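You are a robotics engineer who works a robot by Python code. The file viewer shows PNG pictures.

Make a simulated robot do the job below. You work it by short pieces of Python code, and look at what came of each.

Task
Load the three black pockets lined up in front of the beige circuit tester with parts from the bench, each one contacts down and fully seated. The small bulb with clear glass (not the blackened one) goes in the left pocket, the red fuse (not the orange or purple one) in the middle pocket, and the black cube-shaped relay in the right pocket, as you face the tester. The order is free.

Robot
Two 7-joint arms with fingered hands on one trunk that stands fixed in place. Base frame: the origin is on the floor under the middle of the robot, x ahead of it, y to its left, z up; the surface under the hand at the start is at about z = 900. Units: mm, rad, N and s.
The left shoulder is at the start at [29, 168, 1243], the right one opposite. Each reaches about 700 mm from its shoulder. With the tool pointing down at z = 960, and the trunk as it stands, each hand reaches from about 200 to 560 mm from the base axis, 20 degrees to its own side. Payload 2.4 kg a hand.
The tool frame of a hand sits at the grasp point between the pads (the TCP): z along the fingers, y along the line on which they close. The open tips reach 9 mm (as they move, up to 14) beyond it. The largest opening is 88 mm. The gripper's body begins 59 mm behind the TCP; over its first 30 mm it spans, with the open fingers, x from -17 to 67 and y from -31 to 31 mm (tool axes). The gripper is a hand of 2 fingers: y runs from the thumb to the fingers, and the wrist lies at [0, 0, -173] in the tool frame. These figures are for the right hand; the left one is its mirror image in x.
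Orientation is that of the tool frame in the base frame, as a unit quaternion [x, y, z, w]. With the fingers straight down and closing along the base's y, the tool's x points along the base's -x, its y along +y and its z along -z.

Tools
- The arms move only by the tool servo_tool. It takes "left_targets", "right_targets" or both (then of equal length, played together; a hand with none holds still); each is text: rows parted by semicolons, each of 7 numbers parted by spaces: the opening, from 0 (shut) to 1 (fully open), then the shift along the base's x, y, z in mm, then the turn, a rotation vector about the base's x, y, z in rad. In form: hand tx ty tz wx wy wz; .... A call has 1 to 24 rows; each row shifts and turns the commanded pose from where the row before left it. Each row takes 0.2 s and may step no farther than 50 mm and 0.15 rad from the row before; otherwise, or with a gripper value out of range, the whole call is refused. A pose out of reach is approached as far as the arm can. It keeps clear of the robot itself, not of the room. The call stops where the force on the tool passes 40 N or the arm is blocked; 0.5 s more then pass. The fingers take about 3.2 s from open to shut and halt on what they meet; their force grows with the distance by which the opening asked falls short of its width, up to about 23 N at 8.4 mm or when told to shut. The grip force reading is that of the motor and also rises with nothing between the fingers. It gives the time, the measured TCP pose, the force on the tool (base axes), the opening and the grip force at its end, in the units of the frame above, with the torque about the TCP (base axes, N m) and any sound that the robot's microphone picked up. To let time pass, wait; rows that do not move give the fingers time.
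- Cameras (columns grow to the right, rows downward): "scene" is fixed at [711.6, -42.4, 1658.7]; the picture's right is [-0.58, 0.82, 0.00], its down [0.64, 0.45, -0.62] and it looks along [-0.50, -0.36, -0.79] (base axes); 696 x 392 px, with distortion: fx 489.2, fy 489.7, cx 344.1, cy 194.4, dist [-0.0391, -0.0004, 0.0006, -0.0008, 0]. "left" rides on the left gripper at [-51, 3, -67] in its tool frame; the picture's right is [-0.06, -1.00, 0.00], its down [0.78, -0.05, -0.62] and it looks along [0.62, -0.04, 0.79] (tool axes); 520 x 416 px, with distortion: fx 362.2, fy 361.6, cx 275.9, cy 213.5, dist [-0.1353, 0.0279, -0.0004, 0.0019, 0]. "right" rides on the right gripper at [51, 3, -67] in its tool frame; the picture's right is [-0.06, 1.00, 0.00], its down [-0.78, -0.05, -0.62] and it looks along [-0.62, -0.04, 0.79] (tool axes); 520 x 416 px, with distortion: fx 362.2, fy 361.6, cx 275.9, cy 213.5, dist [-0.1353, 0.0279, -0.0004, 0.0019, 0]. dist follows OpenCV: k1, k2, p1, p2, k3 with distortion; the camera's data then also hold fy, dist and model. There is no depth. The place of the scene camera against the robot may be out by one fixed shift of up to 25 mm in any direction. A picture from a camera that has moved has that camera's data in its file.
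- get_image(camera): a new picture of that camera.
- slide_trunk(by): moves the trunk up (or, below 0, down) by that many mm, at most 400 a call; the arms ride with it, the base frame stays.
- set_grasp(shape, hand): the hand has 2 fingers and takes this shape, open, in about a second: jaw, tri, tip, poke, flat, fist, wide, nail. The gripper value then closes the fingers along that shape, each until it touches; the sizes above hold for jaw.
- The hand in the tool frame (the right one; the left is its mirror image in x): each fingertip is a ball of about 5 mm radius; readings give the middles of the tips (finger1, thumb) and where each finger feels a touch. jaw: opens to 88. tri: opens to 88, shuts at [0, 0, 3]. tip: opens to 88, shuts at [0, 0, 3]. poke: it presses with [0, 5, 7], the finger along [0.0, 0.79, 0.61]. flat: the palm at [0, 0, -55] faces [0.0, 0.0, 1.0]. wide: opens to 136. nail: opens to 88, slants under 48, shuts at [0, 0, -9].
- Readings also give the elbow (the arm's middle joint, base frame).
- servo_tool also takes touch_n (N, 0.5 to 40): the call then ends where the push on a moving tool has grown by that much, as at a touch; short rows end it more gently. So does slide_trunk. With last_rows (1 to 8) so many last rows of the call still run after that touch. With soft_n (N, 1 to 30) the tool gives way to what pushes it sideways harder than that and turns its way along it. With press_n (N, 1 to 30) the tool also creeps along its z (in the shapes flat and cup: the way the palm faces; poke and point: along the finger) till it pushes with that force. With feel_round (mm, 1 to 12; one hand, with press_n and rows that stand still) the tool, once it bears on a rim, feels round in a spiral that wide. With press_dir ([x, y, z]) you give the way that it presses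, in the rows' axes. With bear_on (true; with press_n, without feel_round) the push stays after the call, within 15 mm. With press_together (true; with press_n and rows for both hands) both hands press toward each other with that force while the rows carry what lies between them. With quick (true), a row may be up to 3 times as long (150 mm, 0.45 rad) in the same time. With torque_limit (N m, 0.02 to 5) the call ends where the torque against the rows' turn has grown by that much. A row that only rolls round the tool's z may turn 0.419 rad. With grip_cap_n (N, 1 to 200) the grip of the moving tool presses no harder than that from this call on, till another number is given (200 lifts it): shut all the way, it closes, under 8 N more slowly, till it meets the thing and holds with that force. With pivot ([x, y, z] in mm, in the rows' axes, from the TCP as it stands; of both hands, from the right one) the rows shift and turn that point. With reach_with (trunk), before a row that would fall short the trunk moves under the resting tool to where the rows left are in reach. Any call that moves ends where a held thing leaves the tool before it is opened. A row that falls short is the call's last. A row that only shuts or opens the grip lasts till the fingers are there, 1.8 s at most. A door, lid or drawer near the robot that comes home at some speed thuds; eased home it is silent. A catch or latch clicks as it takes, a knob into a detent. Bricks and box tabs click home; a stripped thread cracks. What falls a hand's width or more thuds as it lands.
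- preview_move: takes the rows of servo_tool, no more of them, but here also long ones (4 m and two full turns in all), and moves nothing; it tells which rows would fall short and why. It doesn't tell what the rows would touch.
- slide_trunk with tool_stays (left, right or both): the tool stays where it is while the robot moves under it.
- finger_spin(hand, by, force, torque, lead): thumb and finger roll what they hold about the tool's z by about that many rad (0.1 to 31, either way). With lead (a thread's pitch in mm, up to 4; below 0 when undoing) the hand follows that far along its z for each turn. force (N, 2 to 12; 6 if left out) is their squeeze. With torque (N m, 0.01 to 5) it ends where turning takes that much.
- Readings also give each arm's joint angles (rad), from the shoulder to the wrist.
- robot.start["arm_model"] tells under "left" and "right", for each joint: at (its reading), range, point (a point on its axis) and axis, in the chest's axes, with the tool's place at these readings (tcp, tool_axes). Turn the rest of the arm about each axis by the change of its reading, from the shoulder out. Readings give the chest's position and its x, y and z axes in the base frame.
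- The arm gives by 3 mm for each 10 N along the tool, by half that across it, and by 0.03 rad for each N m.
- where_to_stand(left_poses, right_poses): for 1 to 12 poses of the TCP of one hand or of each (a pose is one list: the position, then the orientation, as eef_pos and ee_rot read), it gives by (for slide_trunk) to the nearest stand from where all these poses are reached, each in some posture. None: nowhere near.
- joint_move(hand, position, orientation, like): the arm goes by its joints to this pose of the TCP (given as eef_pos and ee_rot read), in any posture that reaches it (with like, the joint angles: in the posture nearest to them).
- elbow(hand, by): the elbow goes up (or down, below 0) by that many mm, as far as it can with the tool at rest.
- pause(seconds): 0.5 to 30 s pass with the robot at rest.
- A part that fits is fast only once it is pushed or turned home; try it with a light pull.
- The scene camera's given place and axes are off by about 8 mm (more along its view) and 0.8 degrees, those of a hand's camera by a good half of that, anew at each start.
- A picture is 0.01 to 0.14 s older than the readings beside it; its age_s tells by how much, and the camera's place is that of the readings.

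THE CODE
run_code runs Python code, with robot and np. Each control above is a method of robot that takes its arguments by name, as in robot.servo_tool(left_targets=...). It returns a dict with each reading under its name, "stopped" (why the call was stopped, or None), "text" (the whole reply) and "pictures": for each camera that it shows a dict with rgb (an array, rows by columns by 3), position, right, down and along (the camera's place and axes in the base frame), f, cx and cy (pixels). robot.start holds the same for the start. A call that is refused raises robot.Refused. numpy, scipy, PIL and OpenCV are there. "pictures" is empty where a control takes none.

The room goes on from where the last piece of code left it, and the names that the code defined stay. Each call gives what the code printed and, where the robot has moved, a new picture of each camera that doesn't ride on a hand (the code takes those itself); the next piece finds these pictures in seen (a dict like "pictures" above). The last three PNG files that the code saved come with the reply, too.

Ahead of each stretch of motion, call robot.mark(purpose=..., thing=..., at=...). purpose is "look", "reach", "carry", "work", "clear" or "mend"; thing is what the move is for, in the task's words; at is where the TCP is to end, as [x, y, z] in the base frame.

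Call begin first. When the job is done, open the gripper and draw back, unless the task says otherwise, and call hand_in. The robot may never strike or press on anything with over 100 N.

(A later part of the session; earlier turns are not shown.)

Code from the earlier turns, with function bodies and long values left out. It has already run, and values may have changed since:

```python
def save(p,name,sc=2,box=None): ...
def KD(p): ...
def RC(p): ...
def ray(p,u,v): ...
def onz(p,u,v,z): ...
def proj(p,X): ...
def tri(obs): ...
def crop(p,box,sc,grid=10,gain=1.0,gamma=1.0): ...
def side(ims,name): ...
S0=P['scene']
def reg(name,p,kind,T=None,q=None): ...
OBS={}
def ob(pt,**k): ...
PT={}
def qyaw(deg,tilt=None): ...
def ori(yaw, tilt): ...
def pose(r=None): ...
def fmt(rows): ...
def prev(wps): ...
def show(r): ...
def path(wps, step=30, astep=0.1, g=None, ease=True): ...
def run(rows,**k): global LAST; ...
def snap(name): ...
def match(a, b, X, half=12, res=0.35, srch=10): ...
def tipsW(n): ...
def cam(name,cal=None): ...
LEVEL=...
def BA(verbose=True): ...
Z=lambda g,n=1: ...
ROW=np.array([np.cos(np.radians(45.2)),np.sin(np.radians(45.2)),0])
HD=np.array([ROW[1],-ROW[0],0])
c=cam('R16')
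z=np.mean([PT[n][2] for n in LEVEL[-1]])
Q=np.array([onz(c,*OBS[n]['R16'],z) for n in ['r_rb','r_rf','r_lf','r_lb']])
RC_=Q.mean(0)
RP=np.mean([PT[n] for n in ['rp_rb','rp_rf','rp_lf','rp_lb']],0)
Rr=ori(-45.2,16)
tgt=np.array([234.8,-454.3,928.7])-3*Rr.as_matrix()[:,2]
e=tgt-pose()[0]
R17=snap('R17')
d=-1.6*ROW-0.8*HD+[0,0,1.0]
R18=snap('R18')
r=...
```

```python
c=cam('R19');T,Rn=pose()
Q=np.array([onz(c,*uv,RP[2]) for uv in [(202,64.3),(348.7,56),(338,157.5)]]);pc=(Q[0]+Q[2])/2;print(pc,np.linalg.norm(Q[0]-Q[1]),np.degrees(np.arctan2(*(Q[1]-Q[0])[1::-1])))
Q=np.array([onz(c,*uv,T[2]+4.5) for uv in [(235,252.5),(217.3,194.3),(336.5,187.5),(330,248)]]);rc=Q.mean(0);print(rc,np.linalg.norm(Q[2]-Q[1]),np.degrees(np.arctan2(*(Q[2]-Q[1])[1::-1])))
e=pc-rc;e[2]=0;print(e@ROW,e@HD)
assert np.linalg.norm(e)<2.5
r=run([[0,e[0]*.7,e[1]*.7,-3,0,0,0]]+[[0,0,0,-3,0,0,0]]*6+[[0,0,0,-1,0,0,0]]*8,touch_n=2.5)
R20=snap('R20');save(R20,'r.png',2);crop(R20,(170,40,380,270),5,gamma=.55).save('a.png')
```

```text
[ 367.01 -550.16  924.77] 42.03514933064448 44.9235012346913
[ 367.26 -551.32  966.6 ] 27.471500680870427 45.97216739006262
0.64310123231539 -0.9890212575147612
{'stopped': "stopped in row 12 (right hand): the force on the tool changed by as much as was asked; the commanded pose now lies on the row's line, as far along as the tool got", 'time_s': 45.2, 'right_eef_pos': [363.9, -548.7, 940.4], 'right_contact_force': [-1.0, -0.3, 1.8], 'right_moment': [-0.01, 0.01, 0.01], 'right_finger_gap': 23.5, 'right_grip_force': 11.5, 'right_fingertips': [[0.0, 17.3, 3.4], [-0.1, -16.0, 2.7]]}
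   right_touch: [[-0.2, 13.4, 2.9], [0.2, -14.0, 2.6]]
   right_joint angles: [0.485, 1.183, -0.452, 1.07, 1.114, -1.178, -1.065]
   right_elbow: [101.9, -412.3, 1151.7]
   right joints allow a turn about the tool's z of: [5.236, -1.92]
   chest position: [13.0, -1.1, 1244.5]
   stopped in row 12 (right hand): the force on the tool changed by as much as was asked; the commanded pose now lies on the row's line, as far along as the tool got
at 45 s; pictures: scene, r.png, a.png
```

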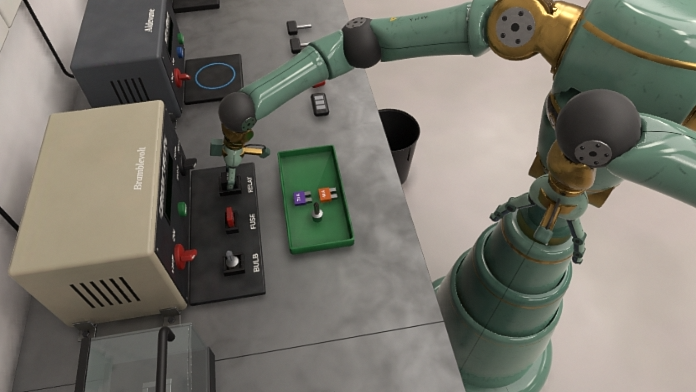

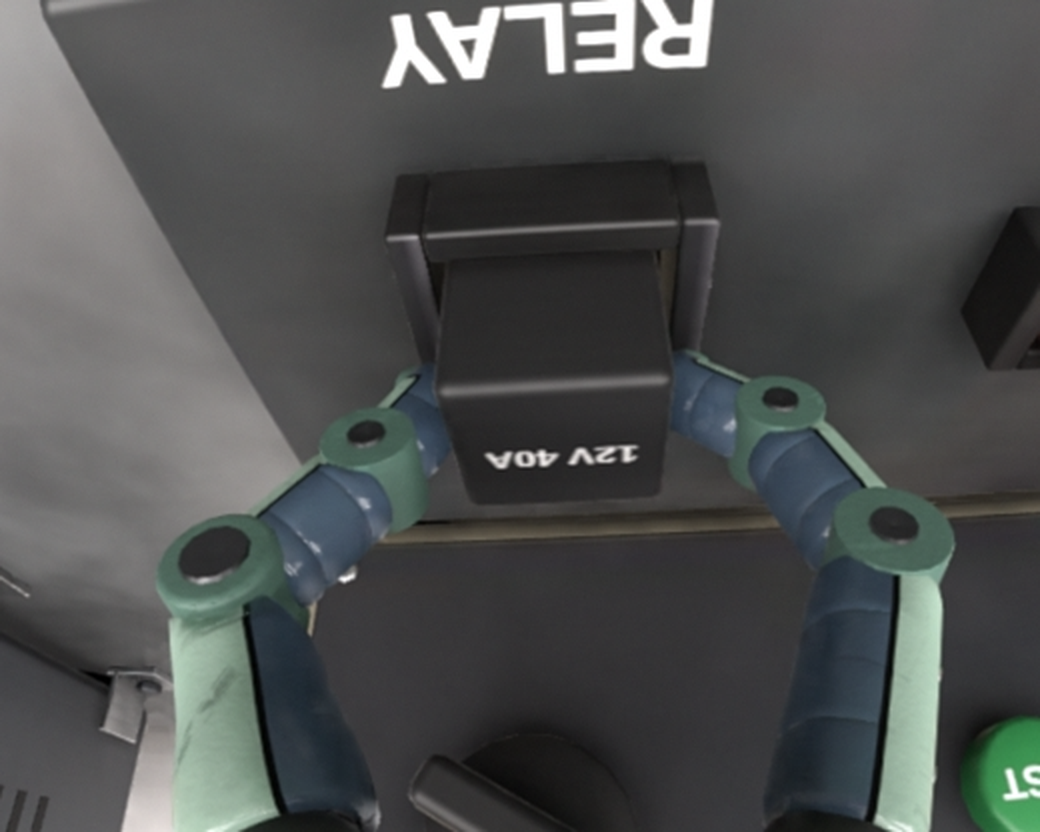

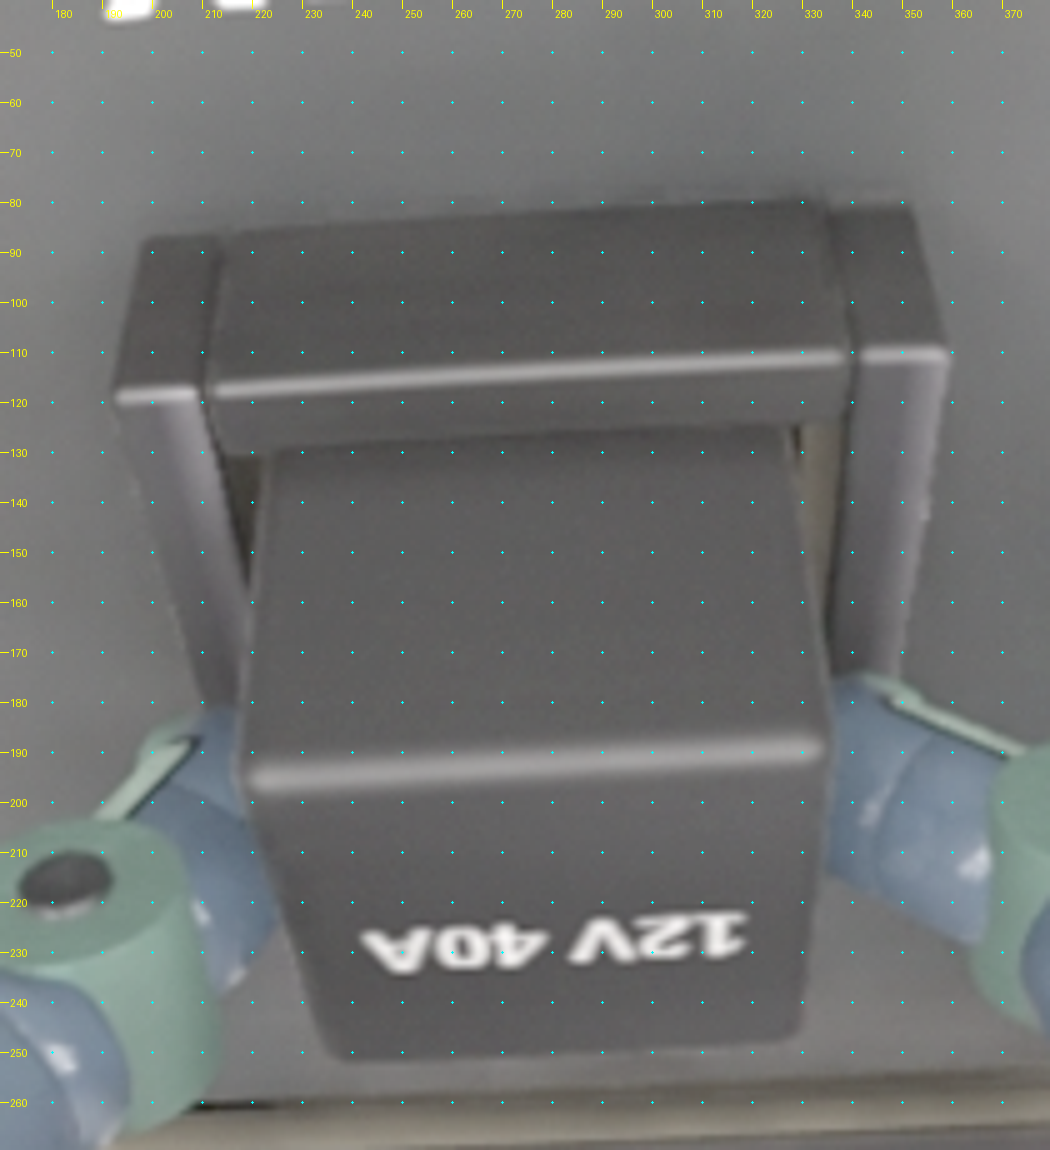

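```python
robot.mark(purpose='work',thing='black cube-shaped relay',at=[364,-549,939])
r=run(Z(0,4),press_n=6,press_dir=[0,0,-1])
R21=snap('R21');side([crop(R20,(180,70,370,270),3,gamma=.55),crop(R21,(180,70,370,270),3,gamma=.55)],'a.png')
```

```text
{'stopped': None, 'time_s': 46.1, 'right_eef_pos': [364.0, -548.4, 939.8], 'right_contact_force': [0.1, 1.2, 4.7], 'right_moment': [0.0, 0.01, -0.01], 'right_finger_gap': 23.5, 'right_grip_force': 12.0, 'right_fingertips': [[0.0, 17.3, 3.4], [-0.1, -16.0, 2.7]]}
   right_mean force: [0.06, 0.09, 3.57]
   right_touch: [[-0.6, 14.1, 2.5], [0.3, -13.7, 3.2]]
   right_joint angles: [0.483, 1.182, -0.45, 1.066, 1.114, -1.173, -1.068]
   right_elbow: [101.4, -412.3, 1153.1]
   right joints allow a turn about the tool's z of: [5.236, -1.92]
   chest position: [11.9, -1.5, 1243.7]
at 46 s; pictures: scene, a.png
```

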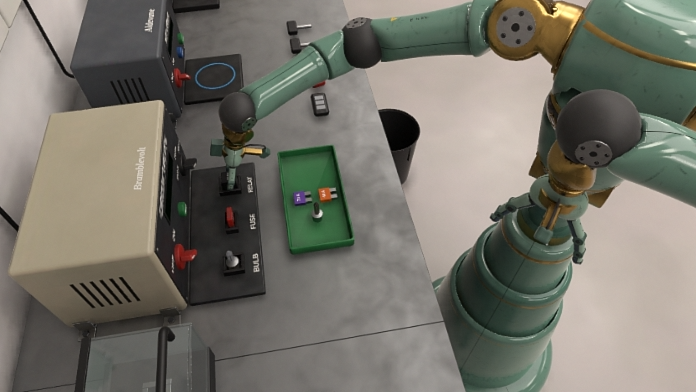

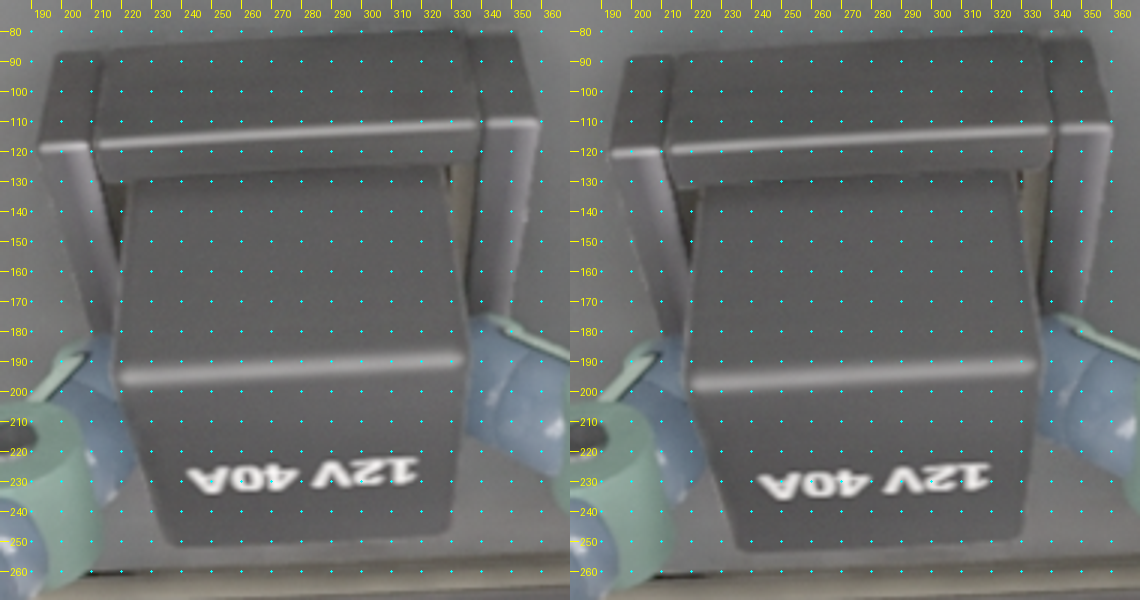

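```python
T,_=pose()
robot.mark(purpose='clear',thing='black cube-shaped relay',at=[335,-430,1060])
r=run(Z(.45)+path([(T+[0,0,14],None),(T+[-4,8,36],None)],step=16,g=.45))
R22=snap('R22')
r=run(path([([335,-430,1060],None)],step=25,g=1.0))
R23=snap('R23');save(R23,'r.png',2);save(R22,'b.png',2)
S=robot.get_image(camera='scene')['pictures']['scene'];side([crop(S0,(160,135,365,310),3,grid=0,gamma=.7),crop(S,(160,135,365,310),4,grid=0,gamma=.7)],'a.png')
```

```text
{'stopped': None, 'time_s': 48.5, 'right_eef_pos': [360.9, -539.6, 972.0], 'right_contact_force': [-0.3, -0.5, 0.3], 'right_moment': [-0.01, 0.02, 0.01], 'right_finger_gap': 39.3, 'right_grip_force': 0.1, 'right_fingertips': [[0.0, 24.8, 4.1], [-0.5, -24.5, 3.0]]}
   right_joint angles: [0.435, 1.279, -0.419, 1.218, 1.164, -1.234, -0.984]
   right_elbow: [90.0, -424.1, 1167.8]
   right joints allow a turn about the tool's z of: [5.236, -1.92]
   chest position: [12.3, -2.6, 1244.3]
{'stopped': None, 'time_s': 50.2, 'right_eef_pos': [335.3, -431.4, 1059.9], 'right_contact_force': [-0.4, 0.8, 0.9], 'right_moment': [0.03, -0.01, 0.02], 'right_finger_gap': 87.3, 'right_grip_force': 0.0, 'right_fingertips': [[0.4, 50.3, 3.5], [0.3, -49.8, 2.8]]}
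   right_joint angles: [0.295, 1.641, -0.365, 1.878, 1.346, -1.316, -0.463]
   right_elbow: [52.1, -436.9, 1259.3]
   right joints allow a turn about the tool's z of: [3.491, -2.443]
   chest position: [12.1, -2.2, 1244.3]
at 50 s; pictures: scene, r.png, b.png, a.png
```

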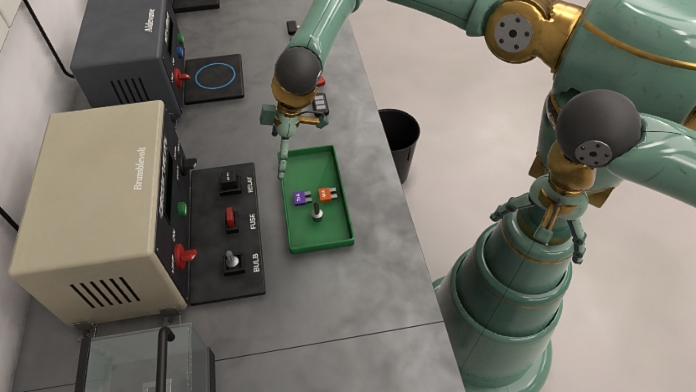

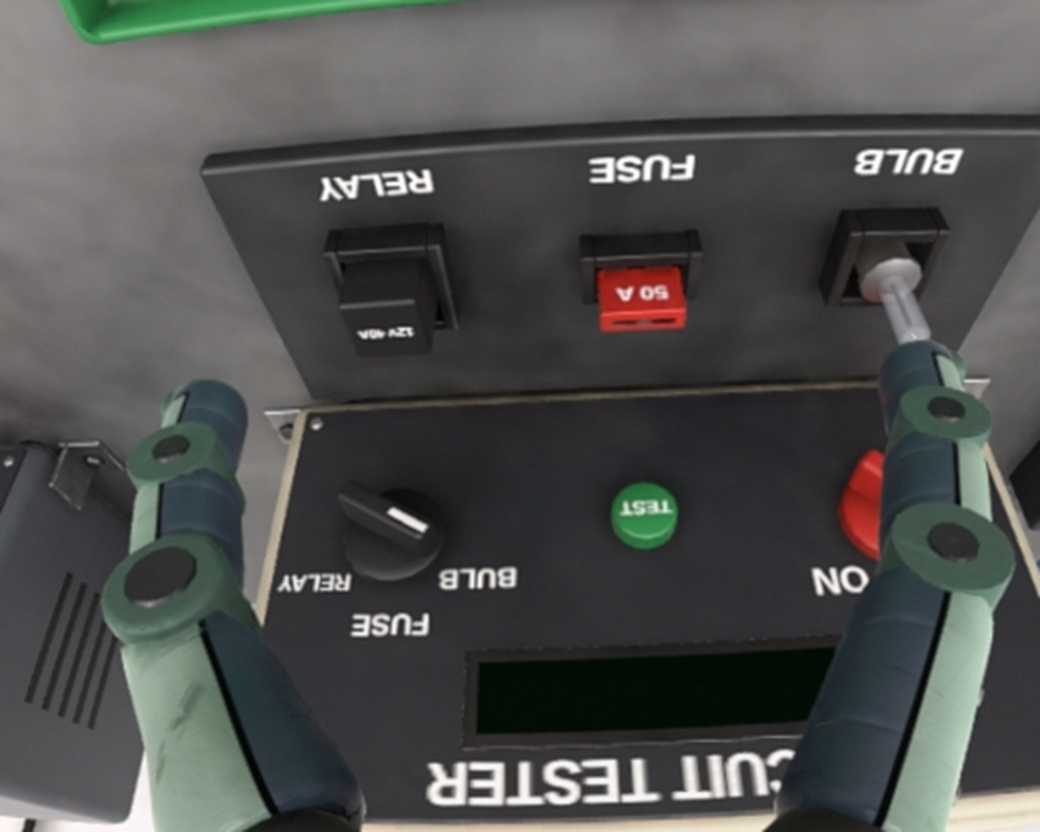

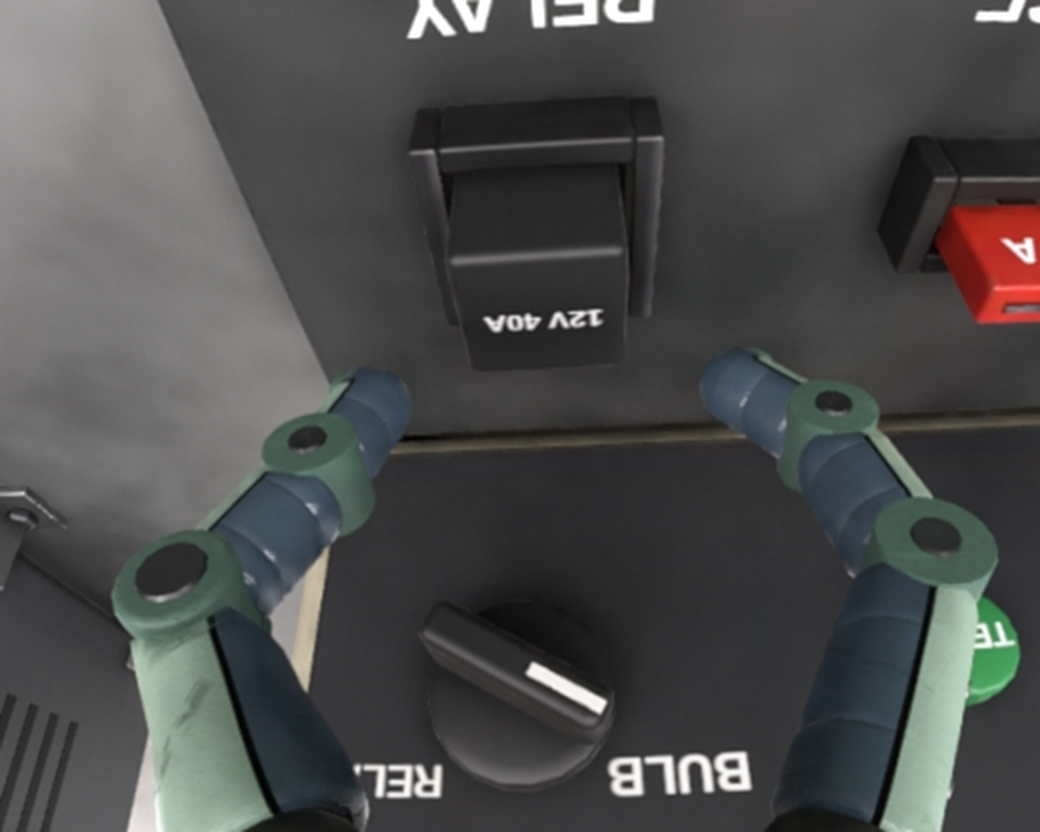

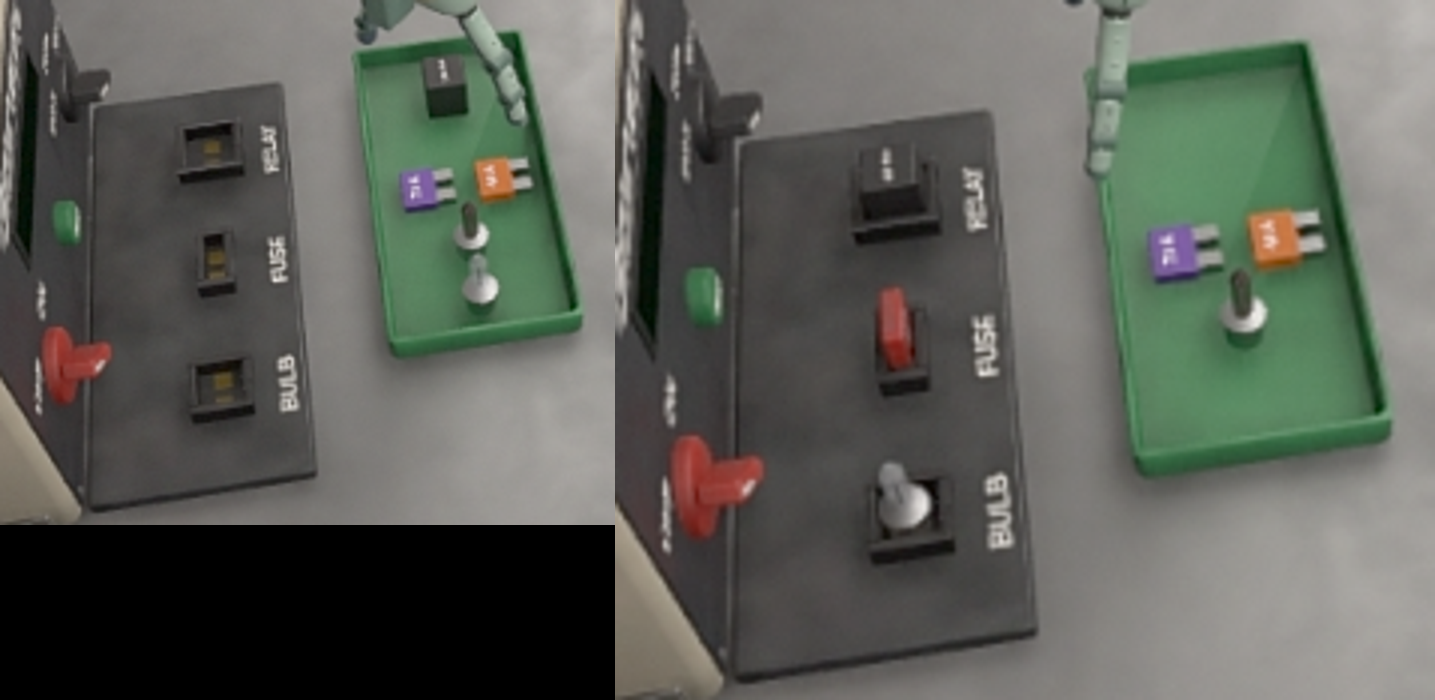

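Request:
hand_in()

```text
Handed in.
```

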